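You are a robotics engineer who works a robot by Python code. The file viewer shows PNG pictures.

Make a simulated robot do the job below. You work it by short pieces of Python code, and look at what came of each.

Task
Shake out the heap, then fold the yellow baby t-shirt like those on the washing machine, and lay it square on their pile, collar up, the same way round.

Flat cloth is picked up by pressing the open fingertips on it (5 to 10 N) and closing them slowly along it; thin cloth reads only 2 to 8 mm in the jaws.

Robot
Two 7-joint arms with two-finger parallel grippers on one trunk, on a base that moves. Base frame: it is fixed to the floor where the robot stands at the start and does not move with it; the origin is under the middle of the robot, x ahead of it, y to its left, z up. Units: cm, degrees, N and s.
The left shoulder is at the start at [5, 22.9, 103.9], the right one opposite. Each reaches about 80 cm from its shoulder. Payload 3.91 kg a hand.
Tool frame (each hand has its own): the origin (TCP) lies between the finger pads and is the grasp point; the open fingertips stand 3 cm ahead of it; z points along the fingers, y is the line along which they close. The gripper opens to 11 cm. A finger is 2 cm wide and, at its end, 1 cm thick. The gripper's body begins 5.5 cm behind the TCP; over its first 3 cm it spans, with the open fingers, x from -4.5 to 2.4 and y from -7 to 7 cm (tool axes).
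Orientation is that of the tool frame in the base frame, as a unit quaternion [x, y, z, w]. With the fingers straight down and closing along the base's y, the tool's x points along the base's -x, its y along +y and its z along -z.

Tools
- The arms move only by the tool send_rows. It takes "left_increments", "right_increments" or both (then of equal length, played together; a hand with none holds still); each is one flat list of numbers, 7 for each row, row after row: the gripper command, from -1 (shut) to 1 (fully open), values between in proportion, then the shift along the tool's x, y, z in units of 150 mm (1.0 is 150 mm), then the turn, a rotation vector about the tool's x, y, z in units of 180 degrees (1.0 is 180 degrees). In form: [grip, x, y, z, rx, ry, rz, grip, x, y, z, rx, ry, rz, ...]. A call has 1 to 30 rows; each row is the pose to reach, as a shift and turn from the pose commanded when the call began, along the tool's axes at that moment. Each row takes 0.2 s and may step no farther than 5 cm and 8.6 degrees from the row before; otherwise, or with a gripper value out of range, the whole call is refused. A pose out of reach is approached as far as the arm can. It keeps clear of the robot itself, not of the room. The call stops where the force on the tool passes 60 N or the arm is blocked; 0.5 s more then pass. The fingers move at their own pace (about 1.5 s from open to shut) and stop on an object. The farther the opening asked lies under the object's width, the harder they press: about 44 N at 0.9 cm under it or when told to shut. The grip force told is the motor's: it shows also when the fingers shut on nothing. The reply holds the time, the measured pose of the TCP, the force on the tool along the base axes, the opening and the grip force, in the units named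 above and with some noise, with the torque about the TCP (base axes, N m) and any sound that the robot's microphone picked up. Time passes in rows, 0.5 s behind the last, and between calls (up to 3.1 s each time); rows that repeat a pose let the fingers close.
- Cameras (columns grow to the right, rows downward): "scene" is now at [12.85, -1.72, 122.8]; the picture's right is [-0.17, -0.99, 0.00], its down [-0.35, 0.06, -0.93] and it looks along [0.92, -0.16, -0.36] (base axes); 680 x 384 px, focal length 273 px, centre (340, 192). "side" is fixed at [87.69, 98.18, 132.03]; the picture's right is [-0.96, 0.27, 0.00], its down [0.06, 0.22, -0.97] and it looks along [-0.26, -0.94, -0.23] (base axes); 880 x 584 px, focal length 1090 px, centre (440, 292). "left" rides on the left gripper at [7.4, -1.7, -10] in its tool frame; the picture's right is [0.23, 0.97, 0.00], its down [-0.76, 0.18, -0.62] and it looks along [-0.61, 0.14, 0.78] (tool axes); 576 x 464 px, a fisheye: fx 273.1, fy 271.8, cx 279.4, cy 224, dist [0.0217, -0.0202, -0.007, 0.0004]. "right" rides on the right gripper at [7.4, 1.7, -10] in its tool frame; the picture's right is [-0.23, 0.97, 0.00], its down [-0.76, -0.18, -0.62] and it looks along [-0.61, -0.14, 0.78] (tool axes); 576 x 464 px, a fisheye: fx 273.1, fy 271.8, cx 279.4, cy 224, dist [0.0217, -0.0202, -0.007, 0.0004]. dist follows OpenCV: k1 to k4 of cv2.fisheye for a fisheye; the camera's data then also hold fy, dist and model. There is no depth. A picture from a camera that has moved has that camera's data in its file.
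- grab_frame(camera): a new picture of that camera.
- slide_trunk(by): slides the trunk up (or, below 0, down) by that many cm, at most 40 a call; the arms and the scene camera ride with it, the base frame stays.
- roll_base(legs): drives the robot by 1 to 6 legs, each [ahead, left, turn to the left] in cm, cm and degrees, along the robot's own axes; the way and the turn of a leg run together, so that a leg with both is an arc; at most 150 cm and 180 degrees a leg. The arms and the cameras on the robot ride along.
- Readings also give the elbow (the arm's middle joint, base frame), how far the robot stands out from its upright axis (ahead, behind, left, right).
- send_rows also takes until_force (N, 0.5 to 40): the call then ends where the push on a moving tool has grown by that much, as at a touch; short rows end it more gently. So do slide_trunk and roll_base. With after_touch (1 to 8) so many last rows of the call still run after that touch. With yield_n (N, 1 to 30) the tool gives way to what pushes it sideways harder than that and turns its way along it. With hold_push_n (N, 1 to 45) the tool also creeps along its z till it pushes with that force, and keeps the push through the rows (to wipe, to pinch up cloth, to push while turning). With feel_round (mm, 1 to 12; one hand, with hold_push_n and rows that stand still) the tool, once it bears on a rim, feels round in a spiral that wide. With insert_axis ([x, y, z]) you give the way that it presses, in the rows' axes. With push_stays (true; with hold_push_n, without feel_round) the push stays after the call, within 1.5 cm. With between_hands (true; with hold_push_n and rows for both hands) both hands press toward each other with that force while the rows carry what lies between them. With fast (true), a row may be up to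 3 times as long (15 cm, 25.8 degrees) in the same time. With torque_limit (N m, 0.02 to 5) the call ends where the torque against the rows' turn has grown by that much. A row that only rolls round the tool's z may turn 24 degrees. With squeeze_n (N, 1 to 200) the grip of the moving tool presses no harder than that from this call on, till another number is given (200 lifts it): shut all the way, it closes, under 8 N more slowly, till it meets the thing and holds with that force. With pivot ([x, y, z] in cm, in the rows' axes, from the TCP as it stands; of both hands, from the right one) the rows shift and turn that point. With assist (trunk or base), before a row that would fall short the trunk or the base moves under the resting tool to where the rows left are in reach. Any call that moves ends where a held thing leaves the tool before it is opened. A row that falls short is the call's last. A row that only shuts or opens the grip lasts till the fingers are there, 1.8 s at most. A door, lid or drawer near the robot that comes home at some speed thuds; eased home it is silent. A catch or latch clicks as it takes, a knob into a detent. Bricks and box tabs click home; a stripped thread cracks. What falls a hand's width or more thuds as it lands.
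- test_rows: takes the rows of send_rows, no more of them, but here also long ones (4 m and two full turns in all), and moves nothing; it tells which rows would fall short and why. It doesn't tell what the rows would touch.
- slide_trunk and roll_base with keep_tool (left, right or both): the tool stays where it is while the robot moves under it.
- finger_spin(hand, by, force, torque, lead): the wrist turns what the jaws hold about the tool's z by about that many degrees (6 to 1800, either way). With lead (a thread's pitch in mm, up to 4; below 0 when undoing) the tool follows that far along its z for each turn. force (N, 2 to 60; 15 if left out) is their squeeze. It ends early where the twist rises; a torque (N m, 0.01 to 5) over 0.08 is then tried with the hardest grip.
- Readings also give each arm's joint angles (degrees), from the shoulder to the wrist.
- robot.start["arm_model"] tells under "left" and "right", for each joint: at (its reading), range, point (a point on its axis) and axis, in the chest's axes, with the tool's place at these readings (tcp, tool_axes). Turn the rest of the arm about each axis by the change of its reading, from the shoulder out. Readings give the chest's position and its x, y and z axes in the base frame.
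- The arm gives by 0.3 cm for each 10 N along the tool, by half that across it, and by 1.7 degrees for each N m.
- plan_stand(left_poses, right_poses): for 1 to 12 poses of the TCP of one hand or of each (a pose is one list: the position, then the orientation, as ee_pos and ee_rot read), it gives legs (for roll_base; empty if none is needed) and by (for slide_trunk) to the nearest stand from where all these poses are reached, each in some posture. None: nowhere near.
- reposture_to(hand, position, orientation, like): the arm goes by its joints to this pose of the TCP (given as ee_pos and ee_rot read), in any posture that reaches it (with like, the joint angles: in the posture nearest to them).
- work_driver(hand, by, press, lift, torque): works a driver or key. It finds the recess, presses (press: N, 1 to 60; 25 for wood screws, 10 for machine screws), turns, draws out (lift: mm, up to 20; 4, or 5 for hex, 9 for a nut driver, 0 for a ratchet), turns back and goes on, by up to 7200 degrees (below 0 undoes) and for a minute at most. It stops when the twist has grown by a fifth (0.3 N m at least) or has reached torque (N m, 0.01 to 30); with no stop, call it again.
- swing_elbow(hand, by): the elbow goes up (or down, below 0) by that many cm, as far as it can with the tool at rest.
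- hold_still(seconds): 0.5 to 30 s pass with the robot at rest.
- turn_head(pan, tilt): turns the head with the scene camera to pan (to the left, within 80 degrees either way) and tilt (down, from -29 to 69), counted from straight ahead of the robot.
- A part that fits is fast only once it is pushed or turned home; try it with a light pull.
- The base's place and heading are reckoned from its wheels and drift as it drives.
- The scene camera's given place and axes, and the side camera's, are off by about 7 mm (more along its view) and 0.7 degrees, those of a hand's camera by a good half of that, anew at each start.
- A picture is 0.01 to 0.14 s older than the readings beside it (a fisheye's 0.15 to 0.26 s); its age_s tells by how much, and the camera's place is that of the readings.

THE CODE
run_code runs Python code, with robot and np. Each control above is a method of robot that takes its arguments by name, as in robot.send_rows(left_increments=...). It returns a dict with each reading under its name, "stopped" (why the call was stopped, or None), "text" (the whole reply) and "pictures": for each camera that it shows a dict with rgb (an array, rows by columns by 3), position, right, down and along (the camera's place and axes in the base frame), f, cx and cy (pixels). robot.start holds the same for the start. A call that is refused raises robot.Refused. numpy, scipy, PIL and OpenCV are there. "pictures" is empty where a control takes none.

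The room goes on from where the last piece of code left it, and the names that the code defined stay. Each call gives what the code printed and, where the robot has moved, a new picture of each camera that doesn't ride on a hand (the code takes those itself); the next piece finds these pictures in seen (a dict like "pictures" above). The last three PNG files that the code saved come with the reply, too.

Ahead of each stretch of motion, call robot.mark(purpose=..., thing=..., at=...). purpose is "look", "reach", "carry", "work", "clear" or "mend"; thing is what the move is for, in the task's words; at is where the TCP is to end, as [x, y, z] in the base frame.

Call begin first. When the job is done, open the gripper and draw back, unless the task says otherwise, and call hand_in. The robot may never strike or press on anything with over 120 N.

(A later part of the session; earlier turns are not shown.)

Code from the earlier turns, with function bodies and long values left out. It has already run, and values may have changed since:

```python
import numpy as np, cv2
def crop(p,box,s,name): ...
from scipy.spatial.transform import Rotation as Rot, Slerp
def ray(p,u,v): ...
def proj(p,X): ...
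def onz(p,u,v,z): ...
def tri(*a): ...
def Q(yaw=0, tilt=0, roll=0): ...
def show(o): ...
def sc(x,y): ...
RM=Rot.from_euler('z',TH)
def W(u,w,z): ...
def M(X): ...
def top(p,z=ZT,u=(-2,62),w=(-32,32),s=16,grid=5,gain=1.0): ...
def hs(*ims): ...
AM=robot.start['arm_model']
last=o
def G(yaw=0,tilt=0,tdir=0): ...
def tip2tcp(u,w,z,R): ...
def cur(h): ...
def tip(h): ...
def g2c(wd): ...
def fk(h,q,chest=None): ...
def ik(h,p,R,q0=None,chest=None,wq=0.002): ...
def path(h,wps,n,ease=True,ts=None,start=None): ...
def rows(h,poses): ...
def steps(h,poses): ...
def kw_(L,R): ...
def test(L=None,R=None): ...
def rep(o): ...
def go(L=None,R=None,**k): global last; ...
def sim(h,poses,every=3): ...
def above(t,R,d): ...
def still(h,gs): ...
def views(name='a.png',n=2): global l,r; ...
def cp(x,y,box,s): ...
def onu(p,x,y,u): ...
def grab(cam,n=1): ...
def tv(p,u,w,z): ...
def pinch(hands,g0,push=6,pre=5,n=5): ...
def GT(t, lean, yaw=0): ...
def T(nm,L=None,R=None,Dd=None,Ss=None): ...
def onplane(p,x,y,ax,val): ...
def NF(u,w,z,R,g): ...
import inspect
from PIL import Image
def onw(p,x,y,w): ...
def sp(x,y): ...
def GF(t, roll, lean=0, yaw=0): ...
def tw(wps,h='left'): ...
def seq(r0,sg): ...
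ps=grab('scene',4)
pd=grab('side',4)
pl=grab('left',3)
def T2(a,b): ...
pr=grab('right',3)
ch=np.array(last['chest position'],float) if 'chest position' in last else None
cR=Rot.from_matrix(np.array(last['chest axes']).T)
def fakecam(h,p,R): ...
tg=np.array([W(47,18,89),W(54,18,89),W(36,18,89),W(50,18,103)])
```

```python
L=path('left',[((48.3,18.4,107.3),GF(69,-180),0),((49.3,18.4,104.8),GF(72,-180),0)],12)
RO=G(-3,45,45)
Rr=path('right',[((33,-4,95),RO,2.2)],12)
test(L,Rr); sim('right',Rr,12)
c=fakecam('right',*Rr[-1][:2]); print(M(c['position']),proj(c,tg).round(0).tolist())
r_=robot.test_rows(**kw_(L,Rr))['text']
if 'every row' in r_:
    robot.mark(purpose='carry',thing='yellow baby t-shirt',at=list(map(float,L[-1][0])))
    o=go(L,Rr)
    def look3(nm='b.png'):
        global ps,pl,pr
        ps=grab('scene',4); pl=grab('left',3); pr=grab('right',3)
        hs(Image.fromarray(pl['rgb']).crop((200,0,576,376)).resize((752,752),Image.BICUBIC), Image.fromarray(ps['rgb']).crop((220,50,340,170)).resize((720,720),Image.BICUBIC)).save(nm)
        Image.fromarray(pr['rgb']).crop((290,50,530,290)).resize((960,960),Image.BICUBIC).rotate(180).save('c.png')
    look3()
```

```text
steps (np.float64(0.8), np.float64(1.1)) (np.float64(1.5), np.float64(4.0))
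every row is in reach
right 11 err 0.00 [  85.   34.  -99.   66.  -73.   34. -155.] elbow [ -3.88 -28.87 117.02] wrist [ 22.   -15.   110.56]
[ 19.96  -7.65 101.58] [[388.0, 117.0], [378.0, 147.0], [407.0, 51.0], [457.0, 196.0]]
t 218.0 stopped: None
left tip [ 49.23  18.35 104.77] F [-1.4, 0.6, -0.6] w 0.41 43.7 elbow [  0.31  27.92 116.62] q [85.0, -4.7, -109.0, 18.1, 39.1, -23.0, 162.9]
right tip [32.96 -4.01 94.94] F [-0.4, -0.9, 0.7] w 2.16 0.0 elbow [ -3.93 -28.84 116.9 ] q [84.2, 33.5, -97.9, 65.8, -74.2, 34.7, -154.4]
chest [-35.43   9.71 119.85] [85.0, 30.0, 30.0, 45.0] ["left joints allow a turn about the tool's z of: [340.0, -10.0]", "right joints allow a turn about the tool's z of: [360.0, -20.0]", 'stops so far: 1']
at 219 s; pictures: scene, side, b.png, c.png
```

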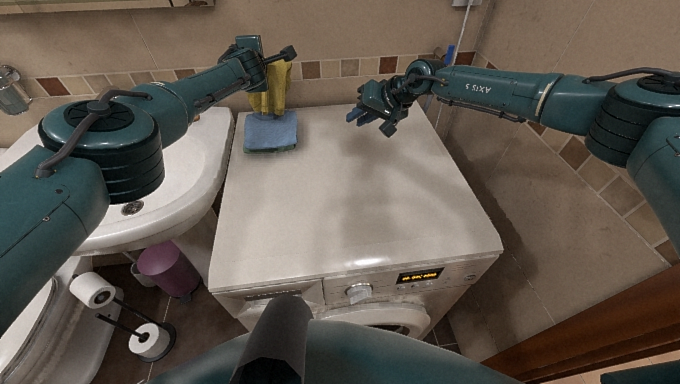

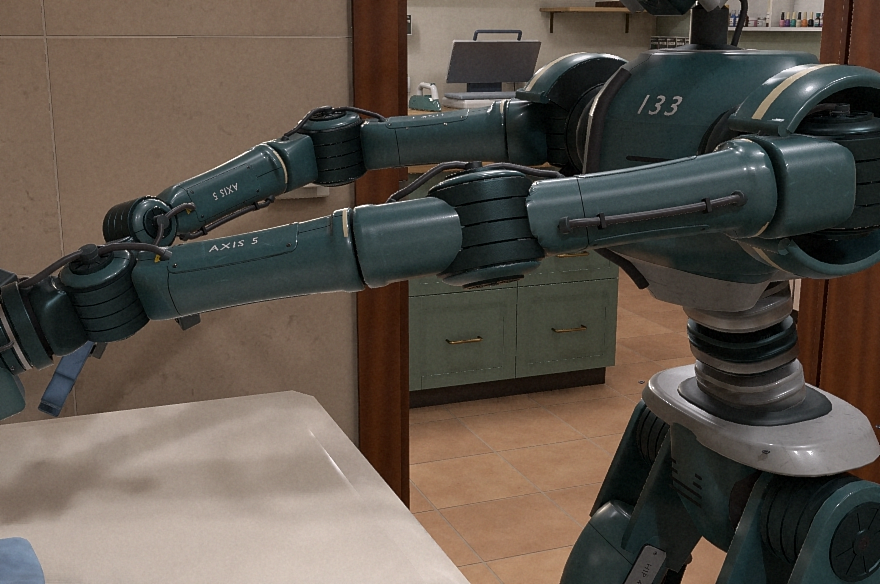

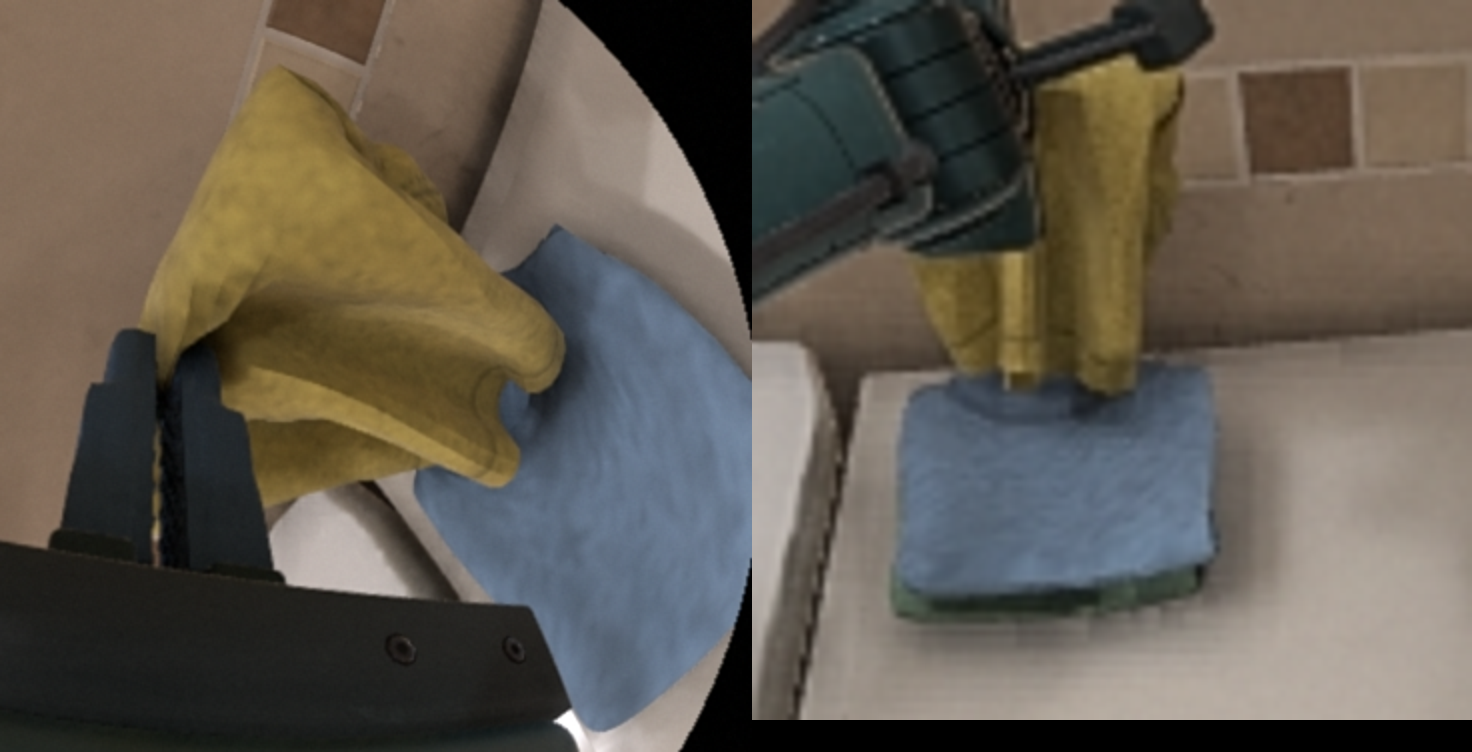

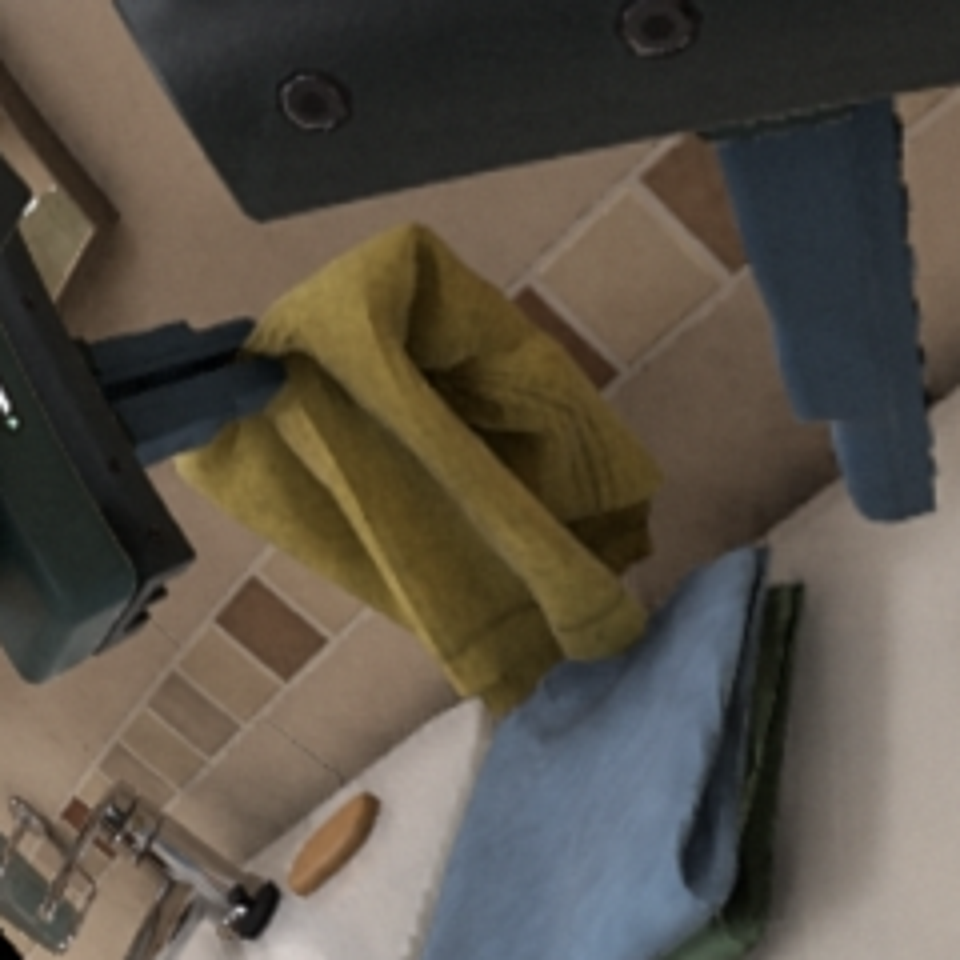

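```python
def vcam(p,tgt,f=1400,size=(900,800)):
    c=np.array(p['position'],float); a=W(*tgt)-c; a/=np.linalg.norm(a); rt=np.cross(a,[0,0,1.]); rt/=np.linalg.norm(rt); dn=np.cross(a,rt)
    xs,ys=np.meshgrid(np.arange(size[0])-size[0]/2,np.arange(size[1])-size[1]/2)
    D=a+xs.reshape(-1,1)/f*rt+ys.reshape(-1,1)/f*dn
    q=proj(p,c+D*30).reshape(size[1],size[0],2).astype(np.float32)
    im=cv2.remap(p['rgb'],q[...,0],q[...,1],cv2.INTER_CUBIC)
    return dict(rgb=np.clip(im*1.25,0,255).astype(np.uint8),position=c,right=rt,down=dn,along=a,f=f,cx=size[0]/2,cy=size[1]/2)
vr=vcam(pr,(46,18,94),1300); vl=vcam(pl,(47,18,92),650)
hs(Image.fromarray(vr['rgb']),Image.fromarray(vl['rgb'])).save('a.png')
```

```text
at 219 s; pictures: a.png
```

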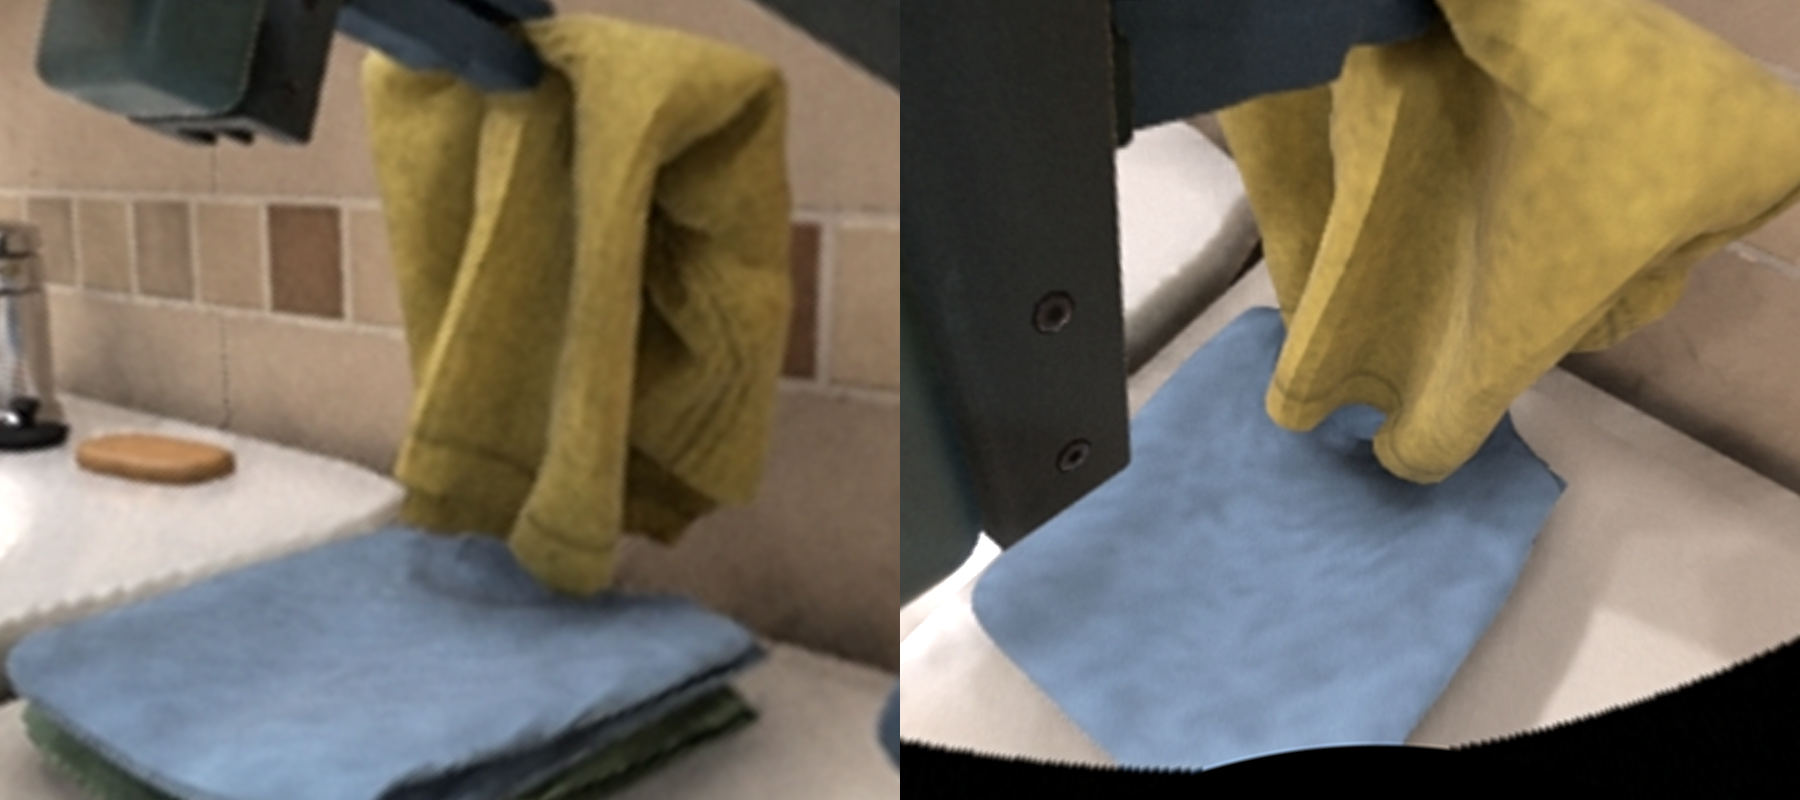

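```python
def T3(a,b,s=None):
    A=[(vr,*a),(vl,b[0]-900,b[1])]
    if s: A.append((ps,220+(s[0]-752)/6,50+s[1]/6))
    X,e=tri(*A); return M(X).round(1),e
print('R ridge',T3((570,592),(1428,483)),T3((570,592),(1428,483),(1110,394)))
print('L ridge',T3((402,478),(1292,430)),T3((402,478),(1292,430),(1020,388)))
print('blue R sh',T3((765,652),(1565,487)))
print('blue L sh',T3((385,530),(1255,308)))
print('blue near L',T3((8,660),(973,600)))
print('yel R shoulder',T3((755,500),(1600,350)))
print('nose R',T3((782,70),(1830,130)))
for w in (12,14,16): print(onplane(vr,755,500,1,w).round(1),onplane(vr,672,543,1,w+2).round(1))
print('tip', proj(vr,np.array([W(*tip('left'))])))
```

```text
R ridge (array([47.5, 14.7, 88.6]), [0.05, 0.05]) (array([47.6, 14.8, 88.8]), [0.24, 0.2, 0.4])
L ridge (array([45.1, 19. , 91.7]), [0.01, 0.01]) (array([45. , 18.9, 91.7]), [0.04, 0.09, 0.12])
blue R sh (array([51.3, 10.5, 86.9]), [0.01, 0.01])
blue L sh (array([51.1, 26.4, 87.1]), [0.03, 0.03])
blue near L (array([35.2, 25.3, 87.4]), [0.51, 0.51])
yel R shoulder (array([54.6, 12.5, 90.6]), [0.58, 0.58])
nose R (array([ 50.6,  10.3, 103.3]), [0.24, 0.24])
[52.8 12.  90.8] [51.5 14.  89.3]
[56.2 14.  89.7] [54.4 16.  88.2]
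[59.5 16.  88.6] [57.4 18.  87.1]
tip [[519.67  17.48]]
at 219 s; pictures: none, as the robot has not moved
```

```python
L=path('left',[((49.2,17.5,103.5),GF(72,-180),0),((47.6,17.4,102.2),GF(72,-180),0),((43.8,17.9,100.2),GF(71,-180),0)],11)
test(L)
robot.mark(purpose='carry',thing='yellow baby t-shirt',at=list(map(float,L[-1][0])))
o=go(L)
def look2(nm='a.png',tg=(44,18,92),fl=620):
    global ps,pl,pr,vr,vl
    ps=grab('scene',4); pl=grab('left',3); pr=grab('right',3)
    vr=vcam(pr,tg,1300); vl=vcam(pl,(tg[0]+2,18,90),fl)
    hs(Image.fromarray(vr['rgb']),Image.fromarray(vl['rgb'])).save(nm)
look2()
```

```text
steps (np.float64(1.0), np.float64(0.2)) None
every row is in reach
t 223.3 stopped: None
left tip [ 43.85  18.01 100.16] F [-1.1, 0.3, 0.0] w 0.41 44.1 elbow [ -5.02  27.8  102.4 ] q [51.8, -7.4, -18.5, 51.6, -22.1, -37.1, 123.3]
right tip [32.96 -4.03 94.95] F [-0.2, -1.0, 0.9] w 2.16 0.1 elbow [ -3.93 -28.84 116.9 ] q [84.2, 33.6, -98.0, 65.8, -74.2, 34.8, -154.3]
chest [-35.43   9.72 119.85] [80.0, 30.0, 30.0, 45.0] ["left joints allow a turn about the tool's z of: [360.0, -60.0]", 'stops so far: 1']
at 223 s; pictures: scene, side, a.png
```

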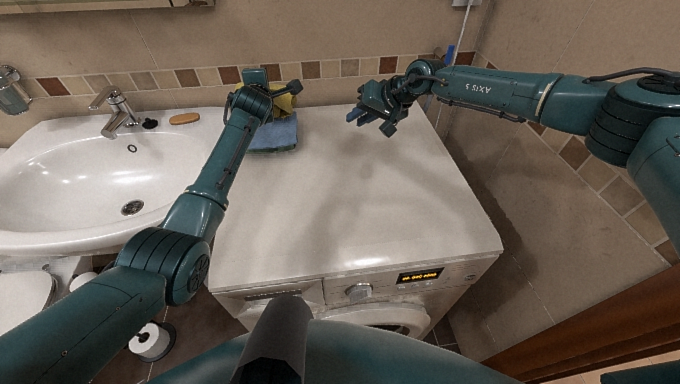

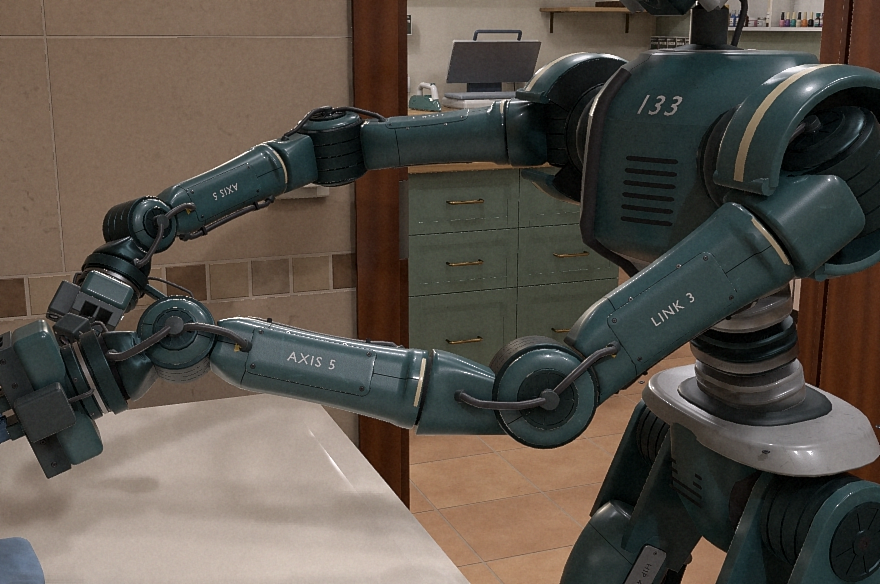

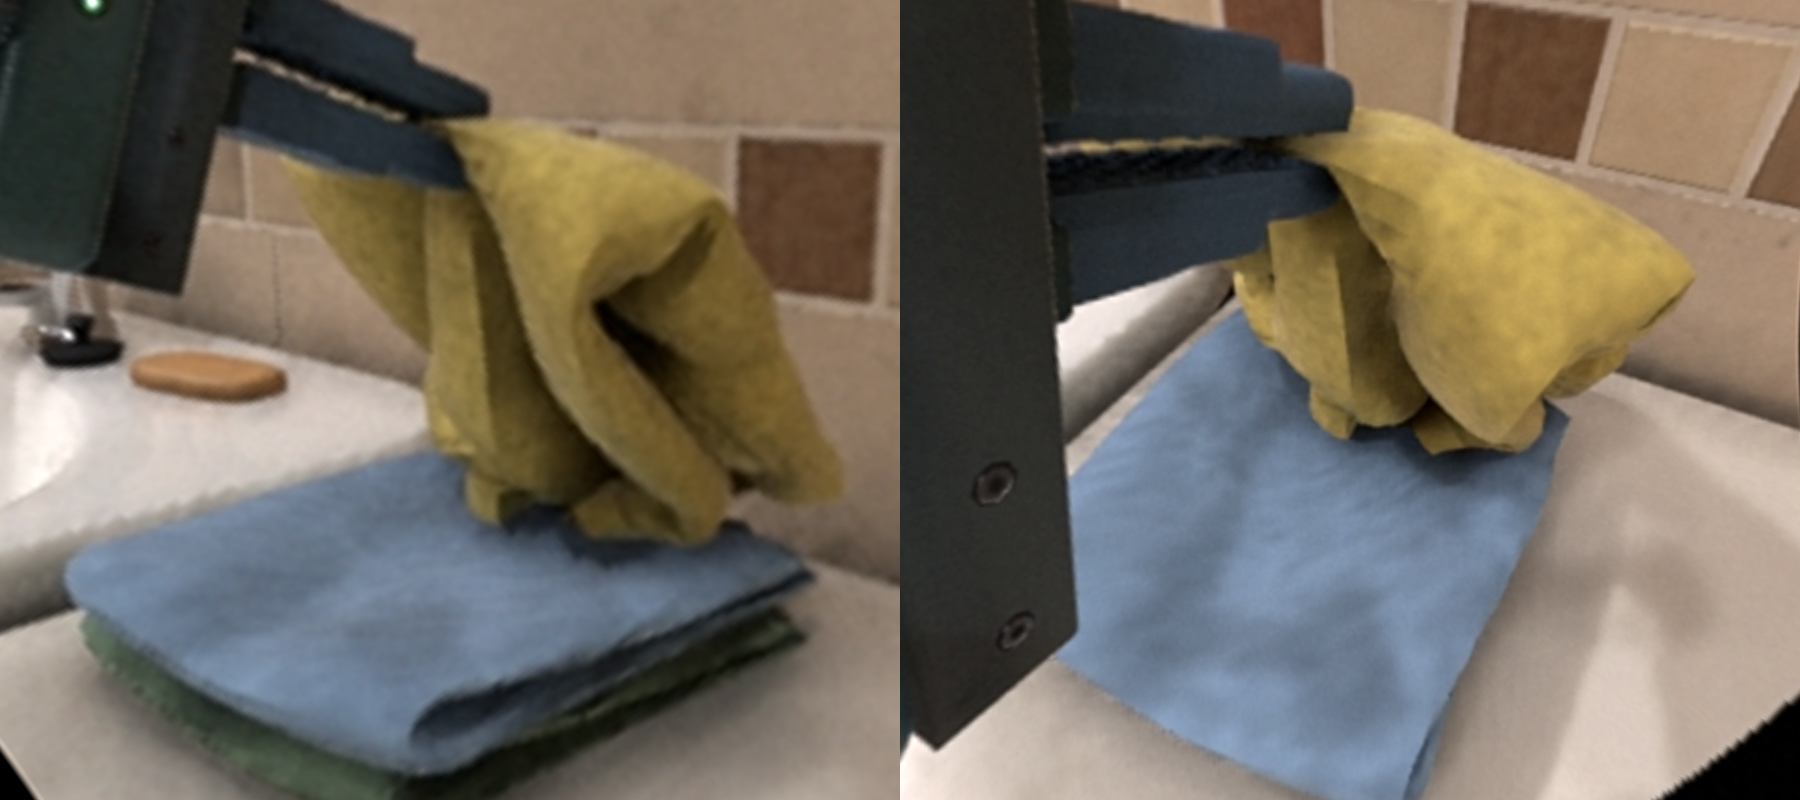

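```python
print('R foot',T3((590,535),(1432,452)))
print('R knee',T3((722,515),(1540,415)))
print('R knee2',T3((690,545),(1505,448)))
print('L foot',T3((497,522),(1347,438)))
print('L edge',T3((440,445),(1255,335)))
print('nose R',T3((720,200),(1692,275)))
print('shoulder R',T3((840,480),(1625,352)))
print('blue R sh',T3((815,575),(1568,418)))
vr2=vcam(pr,(48,17,91),2600); vl2=vcam(pl,(48,17,90),1400)
hs(Image.fromarray(vr2['rgb']),Image.fromarray(vl2['rgb'])).save('a.png')
```

```text
R foot (array([46.6, 14.9, 88.2]), [0.03, 0.03])
R knee (array([49. , 11.9, 89.1]), [0.29, 0.29])
R knee2 (array([48.1, 12.5, 88.1]), [0.02, 0.02])
L foot (array([46. , 18.1, 87.8]), [0.01, 0.01])
L edge (array([49.6, 24.7, 87.9]), [0.13, 0.13])
nose R (array([44.7,  9.6, 98.5]), [0.31, 0.31])
shoulder R (array([52.2, 10. , 90.2]), [0.62, 0.62])
blue R sh (array([52.2, 10.9, 86.6]), [0.12, 0.12])
at 223 s; pictures: a.png
```

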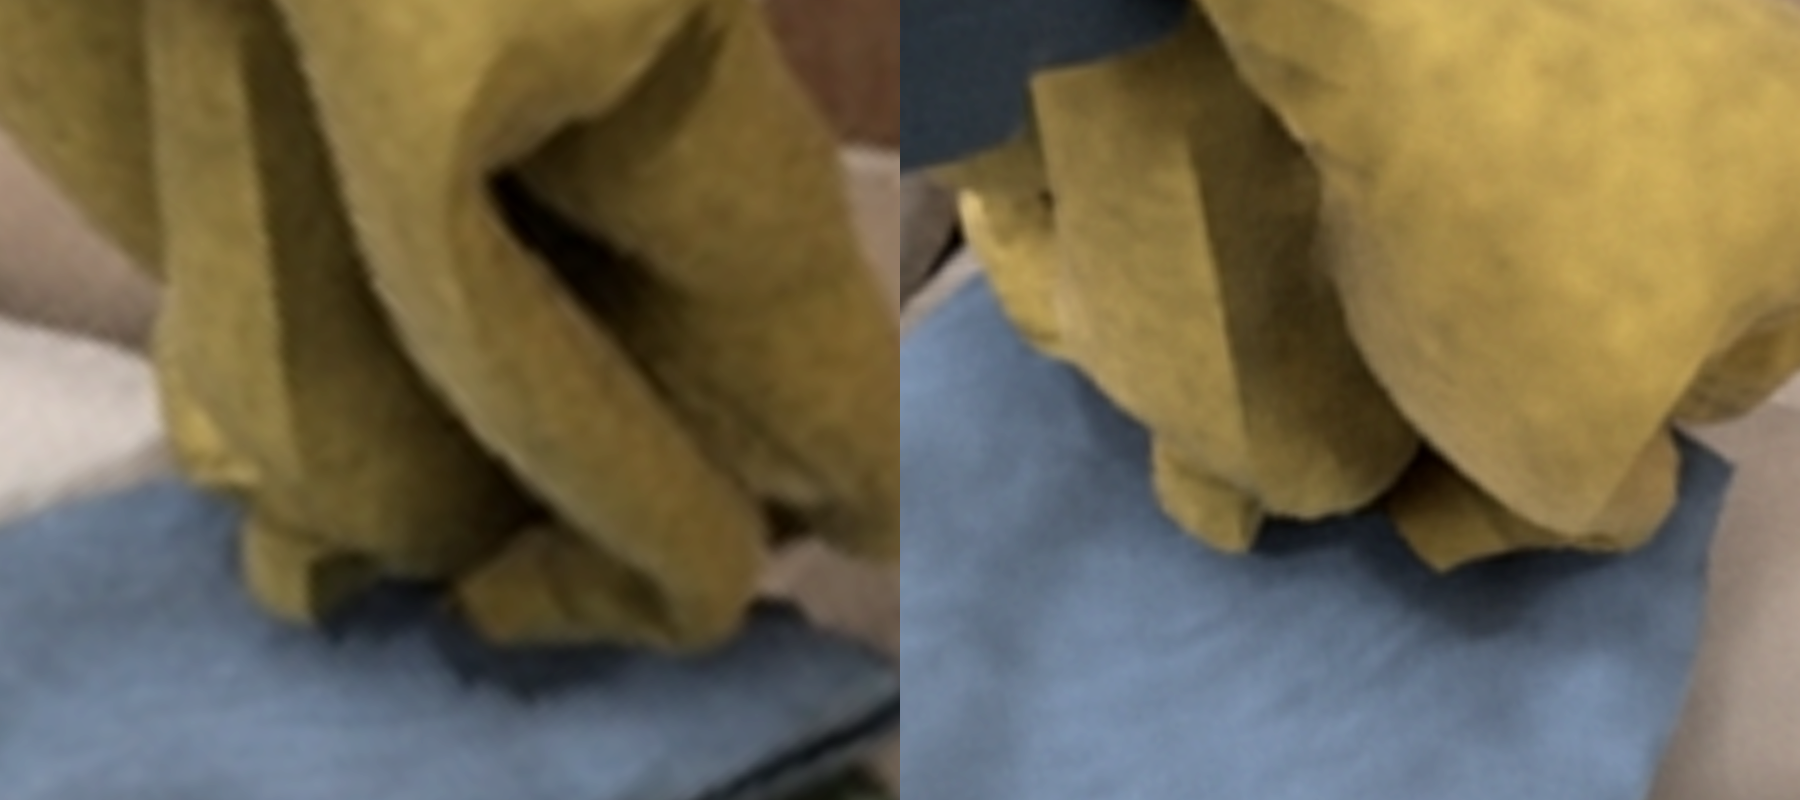

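```python
L=path('left',[((40,18.4,99.4),GF(69,-180),0),((36.3,18.5,96.6),GF(66,-180),0),((34.0,18.4,93.2),GF(64,-180),0)],12)
test(L); sim('left',L,4)
print(robot.start['text'][:1500])
```

```text
steps (np.float64(1.3), np.float64(0.9)) None
every row is in reach
left 3 err 0.00 [ 44.  -6. -19.  66. -19. -45. 119.] elbow [-7.39 28.74 99.2 ] wrist [ 19.66  18.39 107.3 ]
left 7 err 0.00 [ 36.  -4. -21.  76. -18. -51. 118.] elbow [-10.5   29.38  96.1 ] wrist [ 15.97  18.5  105.33]
left 11 err 0.00 [ 32.  -4. -21.  79. -19. -51. 119.] elbow [-12.44  29.57  94.59] wrist [ 14.23  18.4  102.84]
clock: 0.0
left_ee_pos: [34.75, 5.05, 121.15]
left_ee_rot: [0.002, 1.0, -0.001, 0.003]
left_ft_force: [0.0, 0.0, 0.0]
left_ft_torque: [0.0, 0.0, 0.0]
left_gripper_width: 11.0
left_grip_force: 0.0
left_joint angles: [153.5, 15.0, -109.6, 77.4, 148.8, -104.5, 59.0]
left_elbow: [19.19, 29.1, 130.79]
right_ee_pos: [38.83, -23.07, 110.69]
right_ee_rot: [-0.002, 1.0, 0.001, 0.0]
right_ft_force: [0.0, 0.0, 0.0]
right_ft_torque: [0.0, 0.0, 0.0]
right_gripper_width: 11.0
right_grip_force: 0.0
right_joint angles: [150.0, 44.5, -120.9, 99.2, -48.5, 99.3, -133.6]
right_elbow: [17.49, -43.41, 123.62]
trunk travel left (down, up): [-25.9, 24.4]
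robot x, y, heading: [0.43, -0.01, 0.1]
stands out: [44.0, 30.0, 36.0, 50.0]
chest position: [-0.01, 0.01, 103.87]
chest axes: [[1.0, 0.0, 0.0], [0.0, 1.0, 0.0], [0.0, 0.0, 1.0]]
head pan, tilt: [-9.8, 21.1]
at 223 s; pictures: scene, side
```

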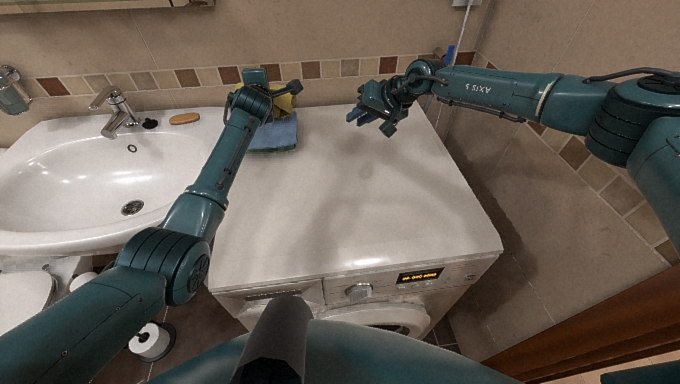

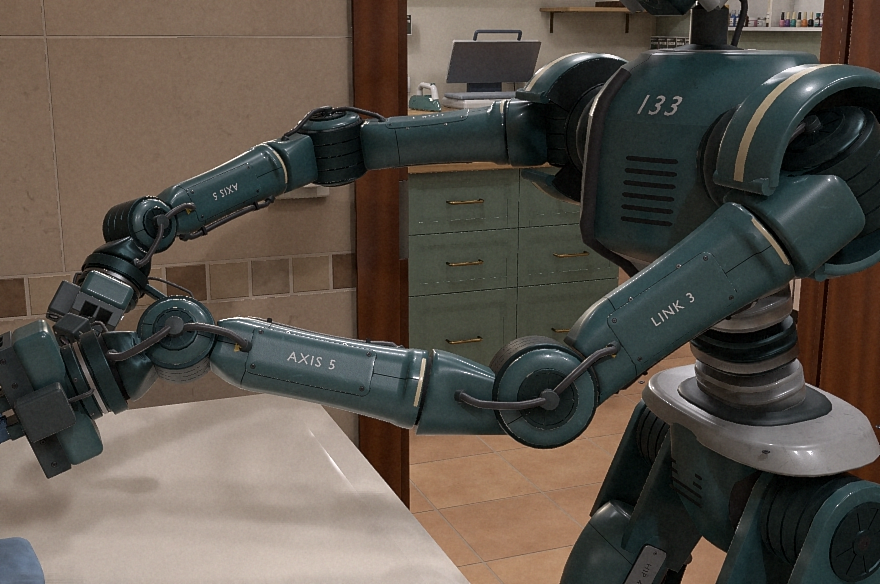

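```python
robot.mark(purpose='carry',thing='yellow baby t-shirt',at=list(map(float,L[-1][0])))
o=go(L)
look2(tg=(41,18,90),fl=750)
Image.fromarray(pd['rgb']).save('b.png') if 0 else None
pd=grab('side',3); crop(pd,(0,434,200,584),5,'b.png')
```

```text
t 226.1 stopped: None
left tip [34.03 18.29 93.21] F [-0.4, 0.3, -0.1] w 0.41 44.5 elbow [-12.52  29.27  94.62] q [31.6, -4.6, -20.5, 78.6, -19.4, -50.6, 118.2]
right tip [32.95 -4.04 94.96] F [-0.3, -0.9, 0.9] w 2.16 0.1 elbow [ -3.93 -28.84 116.9 ] q [84.2, 33.5, -98.0, 65.8, -74.2, 34.7, -154.3]
chest [-35.43   9.71 119.88] [70.0, 30.0, 30.0, 45.0] ["left joints allow a turn about the tool's z of: [360.0, -50.0]", 'stops so far: 1']
at 226 s; pictures: scene, side, a.png, b.png
```

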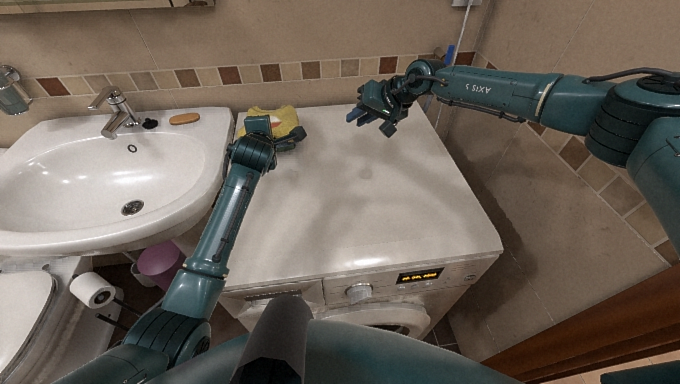

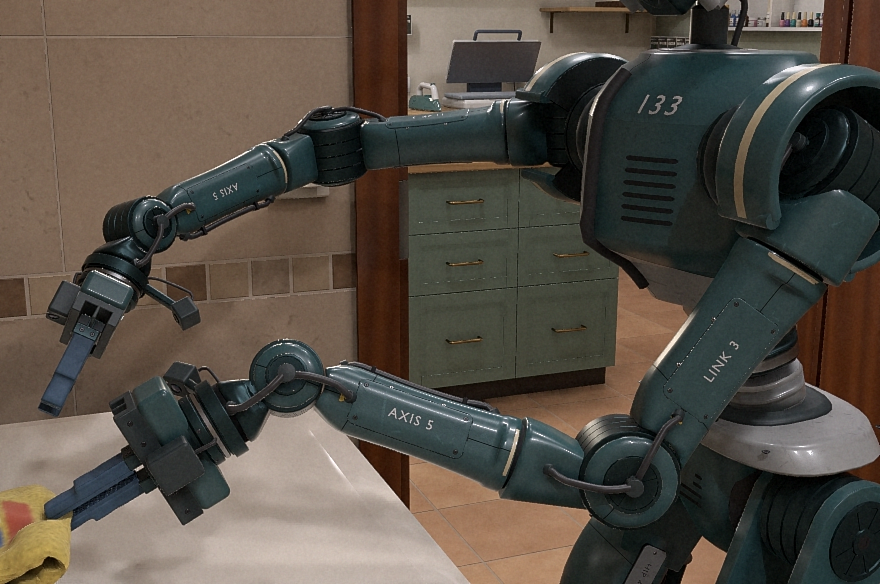

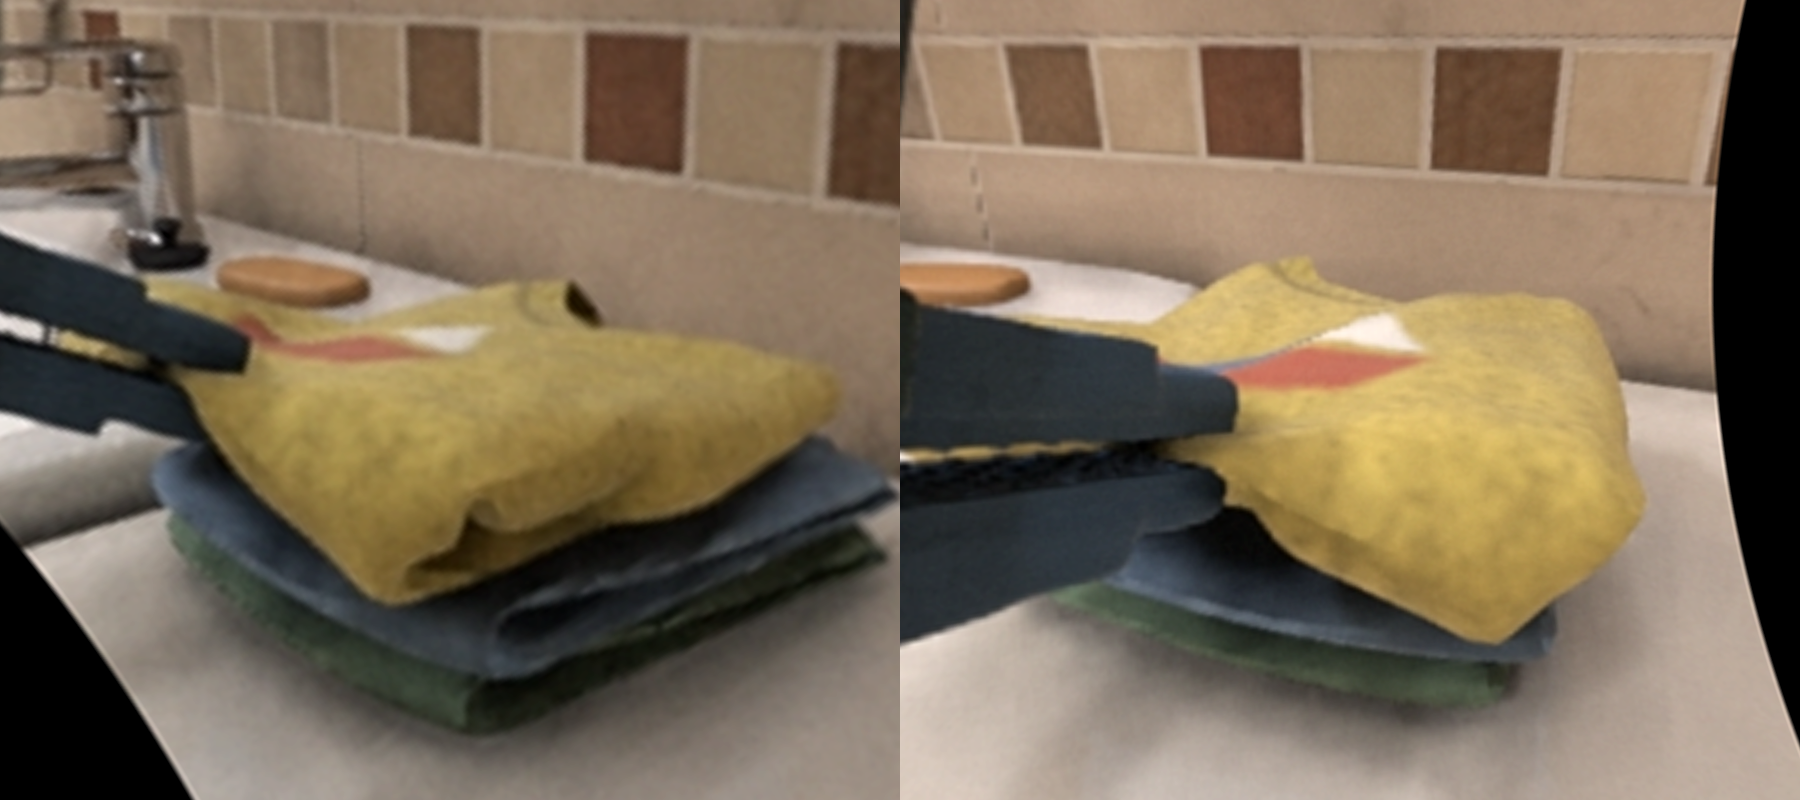

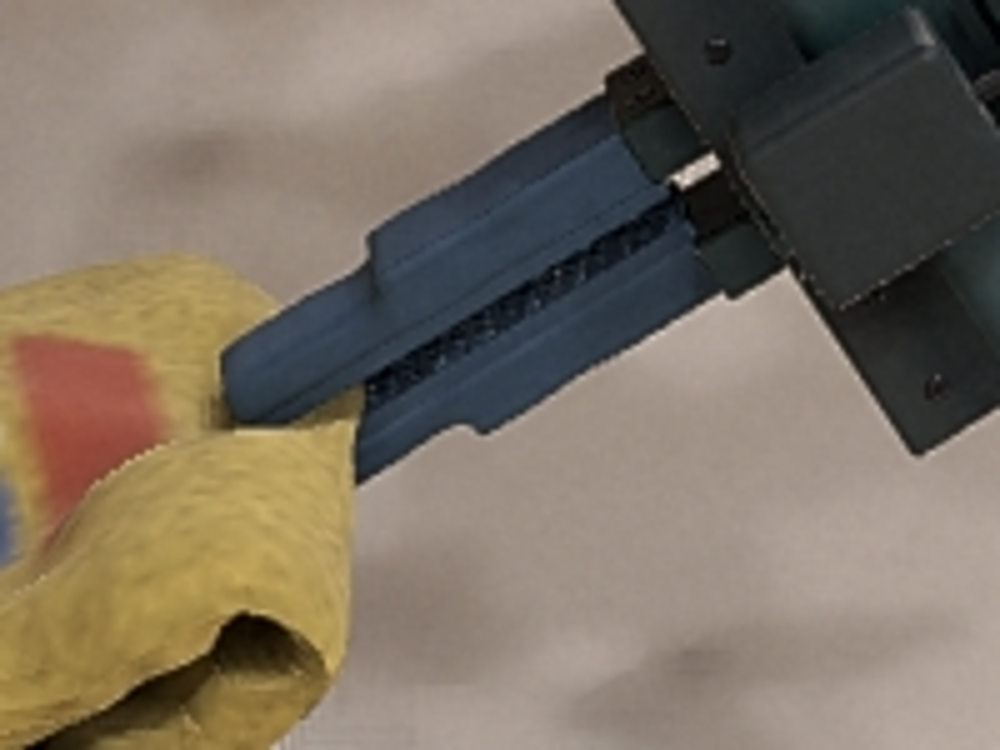

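```python
print('nose R',T3((390,603),(1495,640)))
print('neck L',T3((568,282),(1305,258)))
print('sail tip',T3((488,328),(1385,313)))
print('hull R',T3((425,355),(1422,357)))
print('blue R near',T3((520,675),(1545,660)))
ps=grab('scene',8)
crop(ps,(220,90,330,170),10,'a.png')
def T4(a,s):
    X,e=tri((vr,*a),(ps,220+s[0]/10,90+s[1]/10)); return M(X).round(1),e
vr2=vcam(pr,(42,16,90),2300,(1400,900)); Image.fromarray(vr2['rgb']).save('b.png')
```

```text
nose R (array([34.8, 12. , 88.8]), [0.44, 0.44])
neck L (array([49.6, 22.2, 91.7]), [0.64, 0.64])
sail tip (array([41.1, 16.4, 93. ]), [0.66, 0.66])
hull R (array([37.6, 14.5, 93.4]), [0.65, 0.65])
blue R near (array([37.4, 11. , 86.4]), [0.23, 0.23])
at 226 s; pictures: a.png, b.png
```

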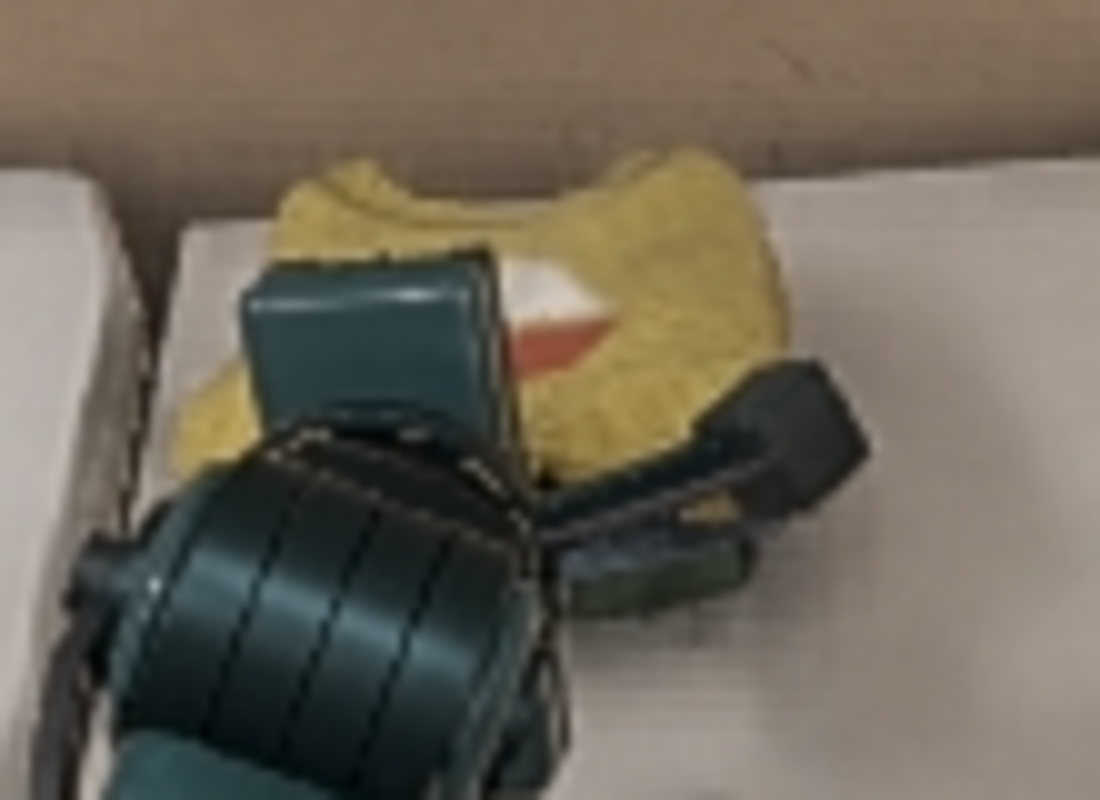

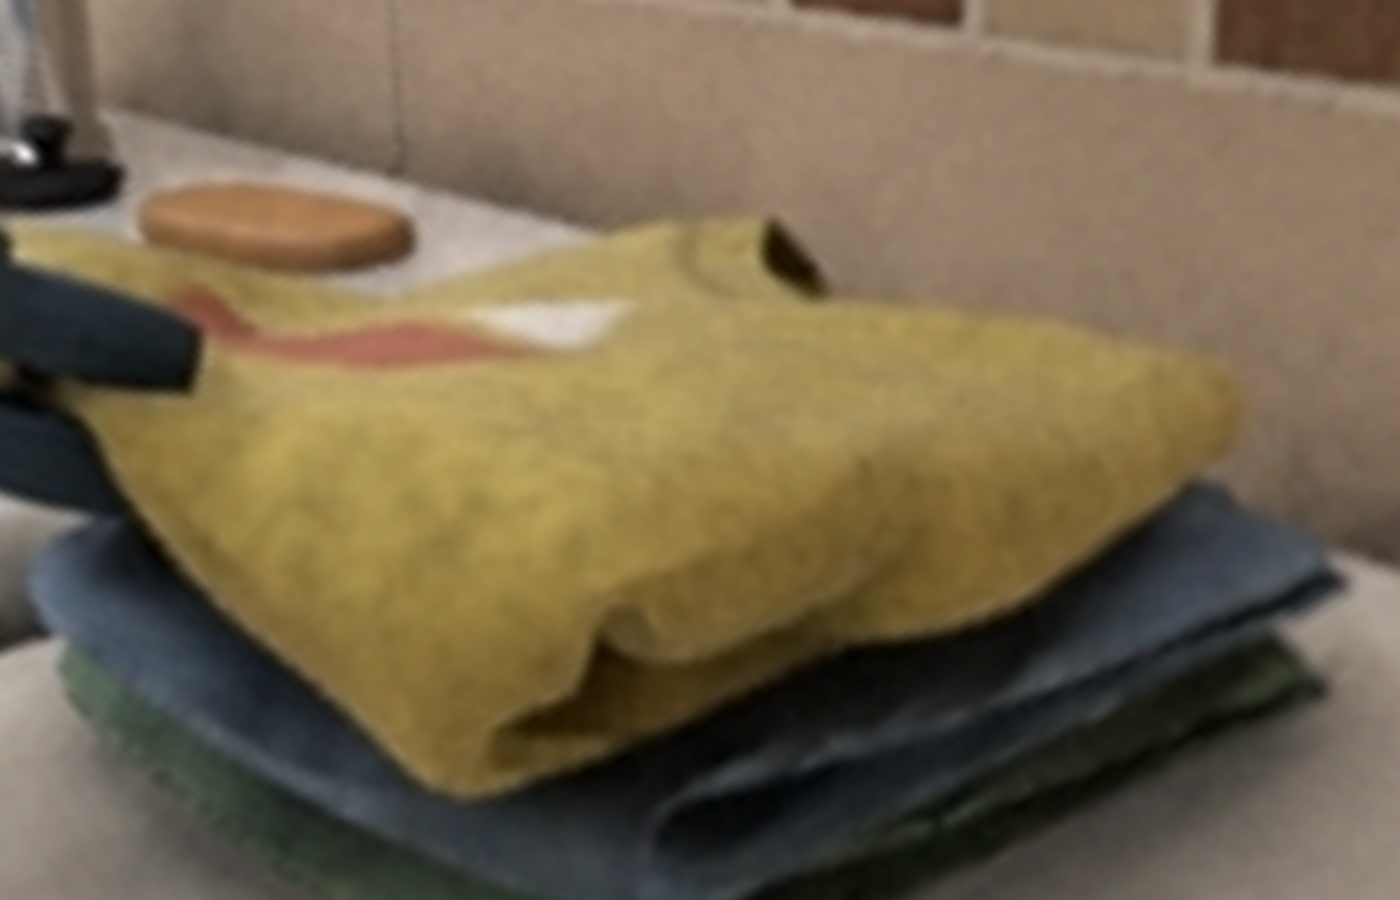

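```python
def T5(a,s):
    X,e=tri((vr2,*a),(ps,220+s[0]/10,90+s[1]/10)); return M(X).round(1),e
print('neck L',T5((770,220),(365,158)))
print('shoulder R',T5((1240,390),(735,175)))
print('neck R',T5((1060,322),(640,152)))
print('sail top',T5((635,303),(520,260)))
print('hull R',T5((545,352),(615,322)))
print('side R',T5((865,460),(788,320)))
print('nose R',T5((470,797),(720,515)))
print('blue R near top',T5((655,835),(750,535)))
print('tip',proj(vr2,np.array([W(*tip('left'))])))
pd=grab('side',3)
for w in (24,25.5,27): print(onplane(pd,70,566,1,w).round(1))
```

```text
neck L (array([49. , 21.3, 91.7]), [0.43, 0.43])
shoulder R (array([48.3, 10.8, 90.9]), [0.18, 0.18])
neck R (array([47.6, 13.4, 91.9]), [0.56, 0.56])
sail top (array([41.6, 16.6, 92.6]), [0.45, 0.45])
hull R (array([37.7, 14. , 93.2]), [0.31, 0.31])
side R (array([38.6,  9.5, 92.4]), [0.06, 0.06])
nose R (array([34.6, 11.8, 88.9]), [0.38, 0.38])
blue R near top (array([36.7, 11.3, 87.3]), [0.18, 0.18])
tip [[127.61 314.11]]
[33.1 24.  92. ]
[33.1 25.5 92.7]
[33.1 27.  93.5]
at 226 s; pictures: none, as the robot has not moved
```

```python
print(AM['right']['range'])
ch=np.array(last['chest position'],float); cR=Rot.from_matrix(np.array(last['chest axes']).T)
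def chest_at(du=0,dw=0,dz=0,rot=0):
    return (ch+RM.apply([du,dw,dz]),Rot.from_euler('z',rot,degrees=True)*cR)
QL0=np.array([85,10,-115,60,30,-45,20.]); QR0=np.array([85,15,-100,55,-40,40,-30.])
def maxu(h,w,z,t,lean,c,q0):
    best=None; q=q0
    for u in np.arange(38,56,0.5):
        R=GT(t,lean); q,e,pts=ik(h,tip2tcp(u,w,z,R),R,q,c)
        if e<0.05 and q[3]>12: best=(float(u),q.round(0).tolist(),M(pts[3]).round(0).tolist())
    return best
for nm,c in [('now',chest_at()),('left 8',chest_at(0,8)),('left 8 down 8',chest_at(0,8,-8))]:
    print(nm)
    for t in (70,80):
        print(' R',t,maxu('right',14,103,t,18,c,QR0))
        print(' L',t,maxu('left',23,103,t,-14,c,QL0))
    R=GT(62,18); q,e,pts=ik('right',tip2tcp(36.5,14,90.3,R),R,QR0,c); print(' R grip',round(e,2),q.round(0),M(pts[3]).round(0))
    R=GT(62,-14); q,e,pts=ik('left',tip2tcp(36.5,23,90.3,R),R,QL0,c); print(' L grip',round(e,2),q.round(0),M(pts[3]).round(0))
```

```text
[[-66.0, 170.0], [-23.0, 147.0], [-147.0, 147.0], [2.0, 144.0], [-164.0, 164.0], [-115.0, 115.0], [-172.0, 172.0]]
now
 R 70 (45.5, [85.0, -12.0, -118.0, 20.0, -125.0, 11.0, -22.0], [-1.0, -5.0, 116.0])
 L 70 (49.5, [90.0, 3.0, -145.0, 22.0, 35.0, 4.0, 22.0], [1.0, 33.0, 118.0])
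 R 80 (46.0, [82.0, -16.0, -146.0, 13.0, -2.0, -10.0, -121.0], [-2.0, -4.0, 114.0])
 L 80 (50.0, [75.0, 5.0, -72.0, 19.0, -41.0, 1.0, 23.0], [-0.0, 33.0, 112.0])
 R grip 0.36 [  85.   -2. -129.   53. -163.   26.   30.] [  0. -11. 116.]
 L grip 0.0 [  81.   28. -113.   71.    5.  -26.   18.] [ -2.  45. 115.]
left 8
 R 70 (48.0, [79.0, -5.0, -79.0, 15.0, -106.0, 12.0, -82.0], [-0.0, -1.0, 114.0])
 L 70 (48.5, [88.0, -4.0, -133.0, 21.0, 75.0, -6.0, -28.0], [0.0, 37.0, 117.0])
 R 80 (48.0, [84.0, -5.0, -137.0, 20.0, -39.0, -10.0, -95.0], [-0.0, -1.0, 115.0])
 L 80 (49.0, [79.0, -3.0, -102.0, 16.0, -26.0, -7.0, 38.0], [-0.0, 37.0, 114.0])
 R grip 0.5 [  55.   15.  -64.   63. -163.   31.  -38.] [ -5. -12. 103.]
 L grip 0.0 [  82.   17. -116.   67.    9.  -31.   19.] [ -0.  48. 115.]
left 8 down 8
 R 70 (48.5, [88.0, -2.0, -89.0, 21.0, -101.0, 18.0, -73.0], [0.0, -2.0, 111.0])
 L 70 (49.5, [91.0, -4.0, -109.0, 16.0, 94.0, -16.0, -69.0], [1.0, 36.0, 112.0])
 R 80 (49.5, [89.0, -6.0, -126.0, 15.0, -22.0, 0.0, -121.0], [0.0, -1.0, 110.0])
 L 80 (50.0, [91.0, -3.0, -123.0, 21.0, 25.0, -6.0, 10.0], [1.0, 37.0, 111.0])
 R grip 0.0 [  77.   21.  -91.   73. -156.   35.  -15.] [ -2. -15. 105.]
 L grip 0.0 [  93.   19. -118.   75.   23.  -33.   12.] [ -0.  49. 113.]
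at 226 s; pictures: none, as the robot has not moved
```

```python
L=path('left',[((35.5,18.8,92.4),GF(67,-180),0),((37.0,19.0,90.9),GF(69,-180),0)],8)
test(L)
robot.mark(purpose='carry',thing='yellow baby t-shirt',at=list(map(float,L[-1][0])))
o=go(L,until_force=5)
look2(tg=(42,18,90),fl=750)
ps=grab('scene',8); crop(ps,(220,90,330,170),10,'b.png')
vr2=vcam(pr,(42,16,90),2300,(1400,900)); Image.fromarray(vr2['rgb']).save('c.png')
```

```text
steps (np.float64(0.6), np.float64(1.0)) None
every row is in reach
t 228.7 stopped: None
left tip [36.95 19.   90.98] F [-2.3, 0.8, 1.9] w 0.4 43.9 elbow [-11.65  28.88  95.29] q [33.6, -5.4, -18.6, 67.2, -26.2, -37.6, 123.8]
right tip [32.93 -4.03 94.99] F [-0.3, -1.0, 0.8] w 2.16 0.1 elbow [ -3.93 -28.84 116.9 ] q [84.2, 33.5, -98.0, 65.8, -74.2, 34.7, -154.3]
chest [-35.47   9.71 119.88] [73.0, 30.0, 30.0, 45.0] ["left joints allow a turn about the tool's z of: [360.0, -60.0]", 'stops so far: 1']
at 229 s; pictures: scene, side, a.png, b.png, c.png
```

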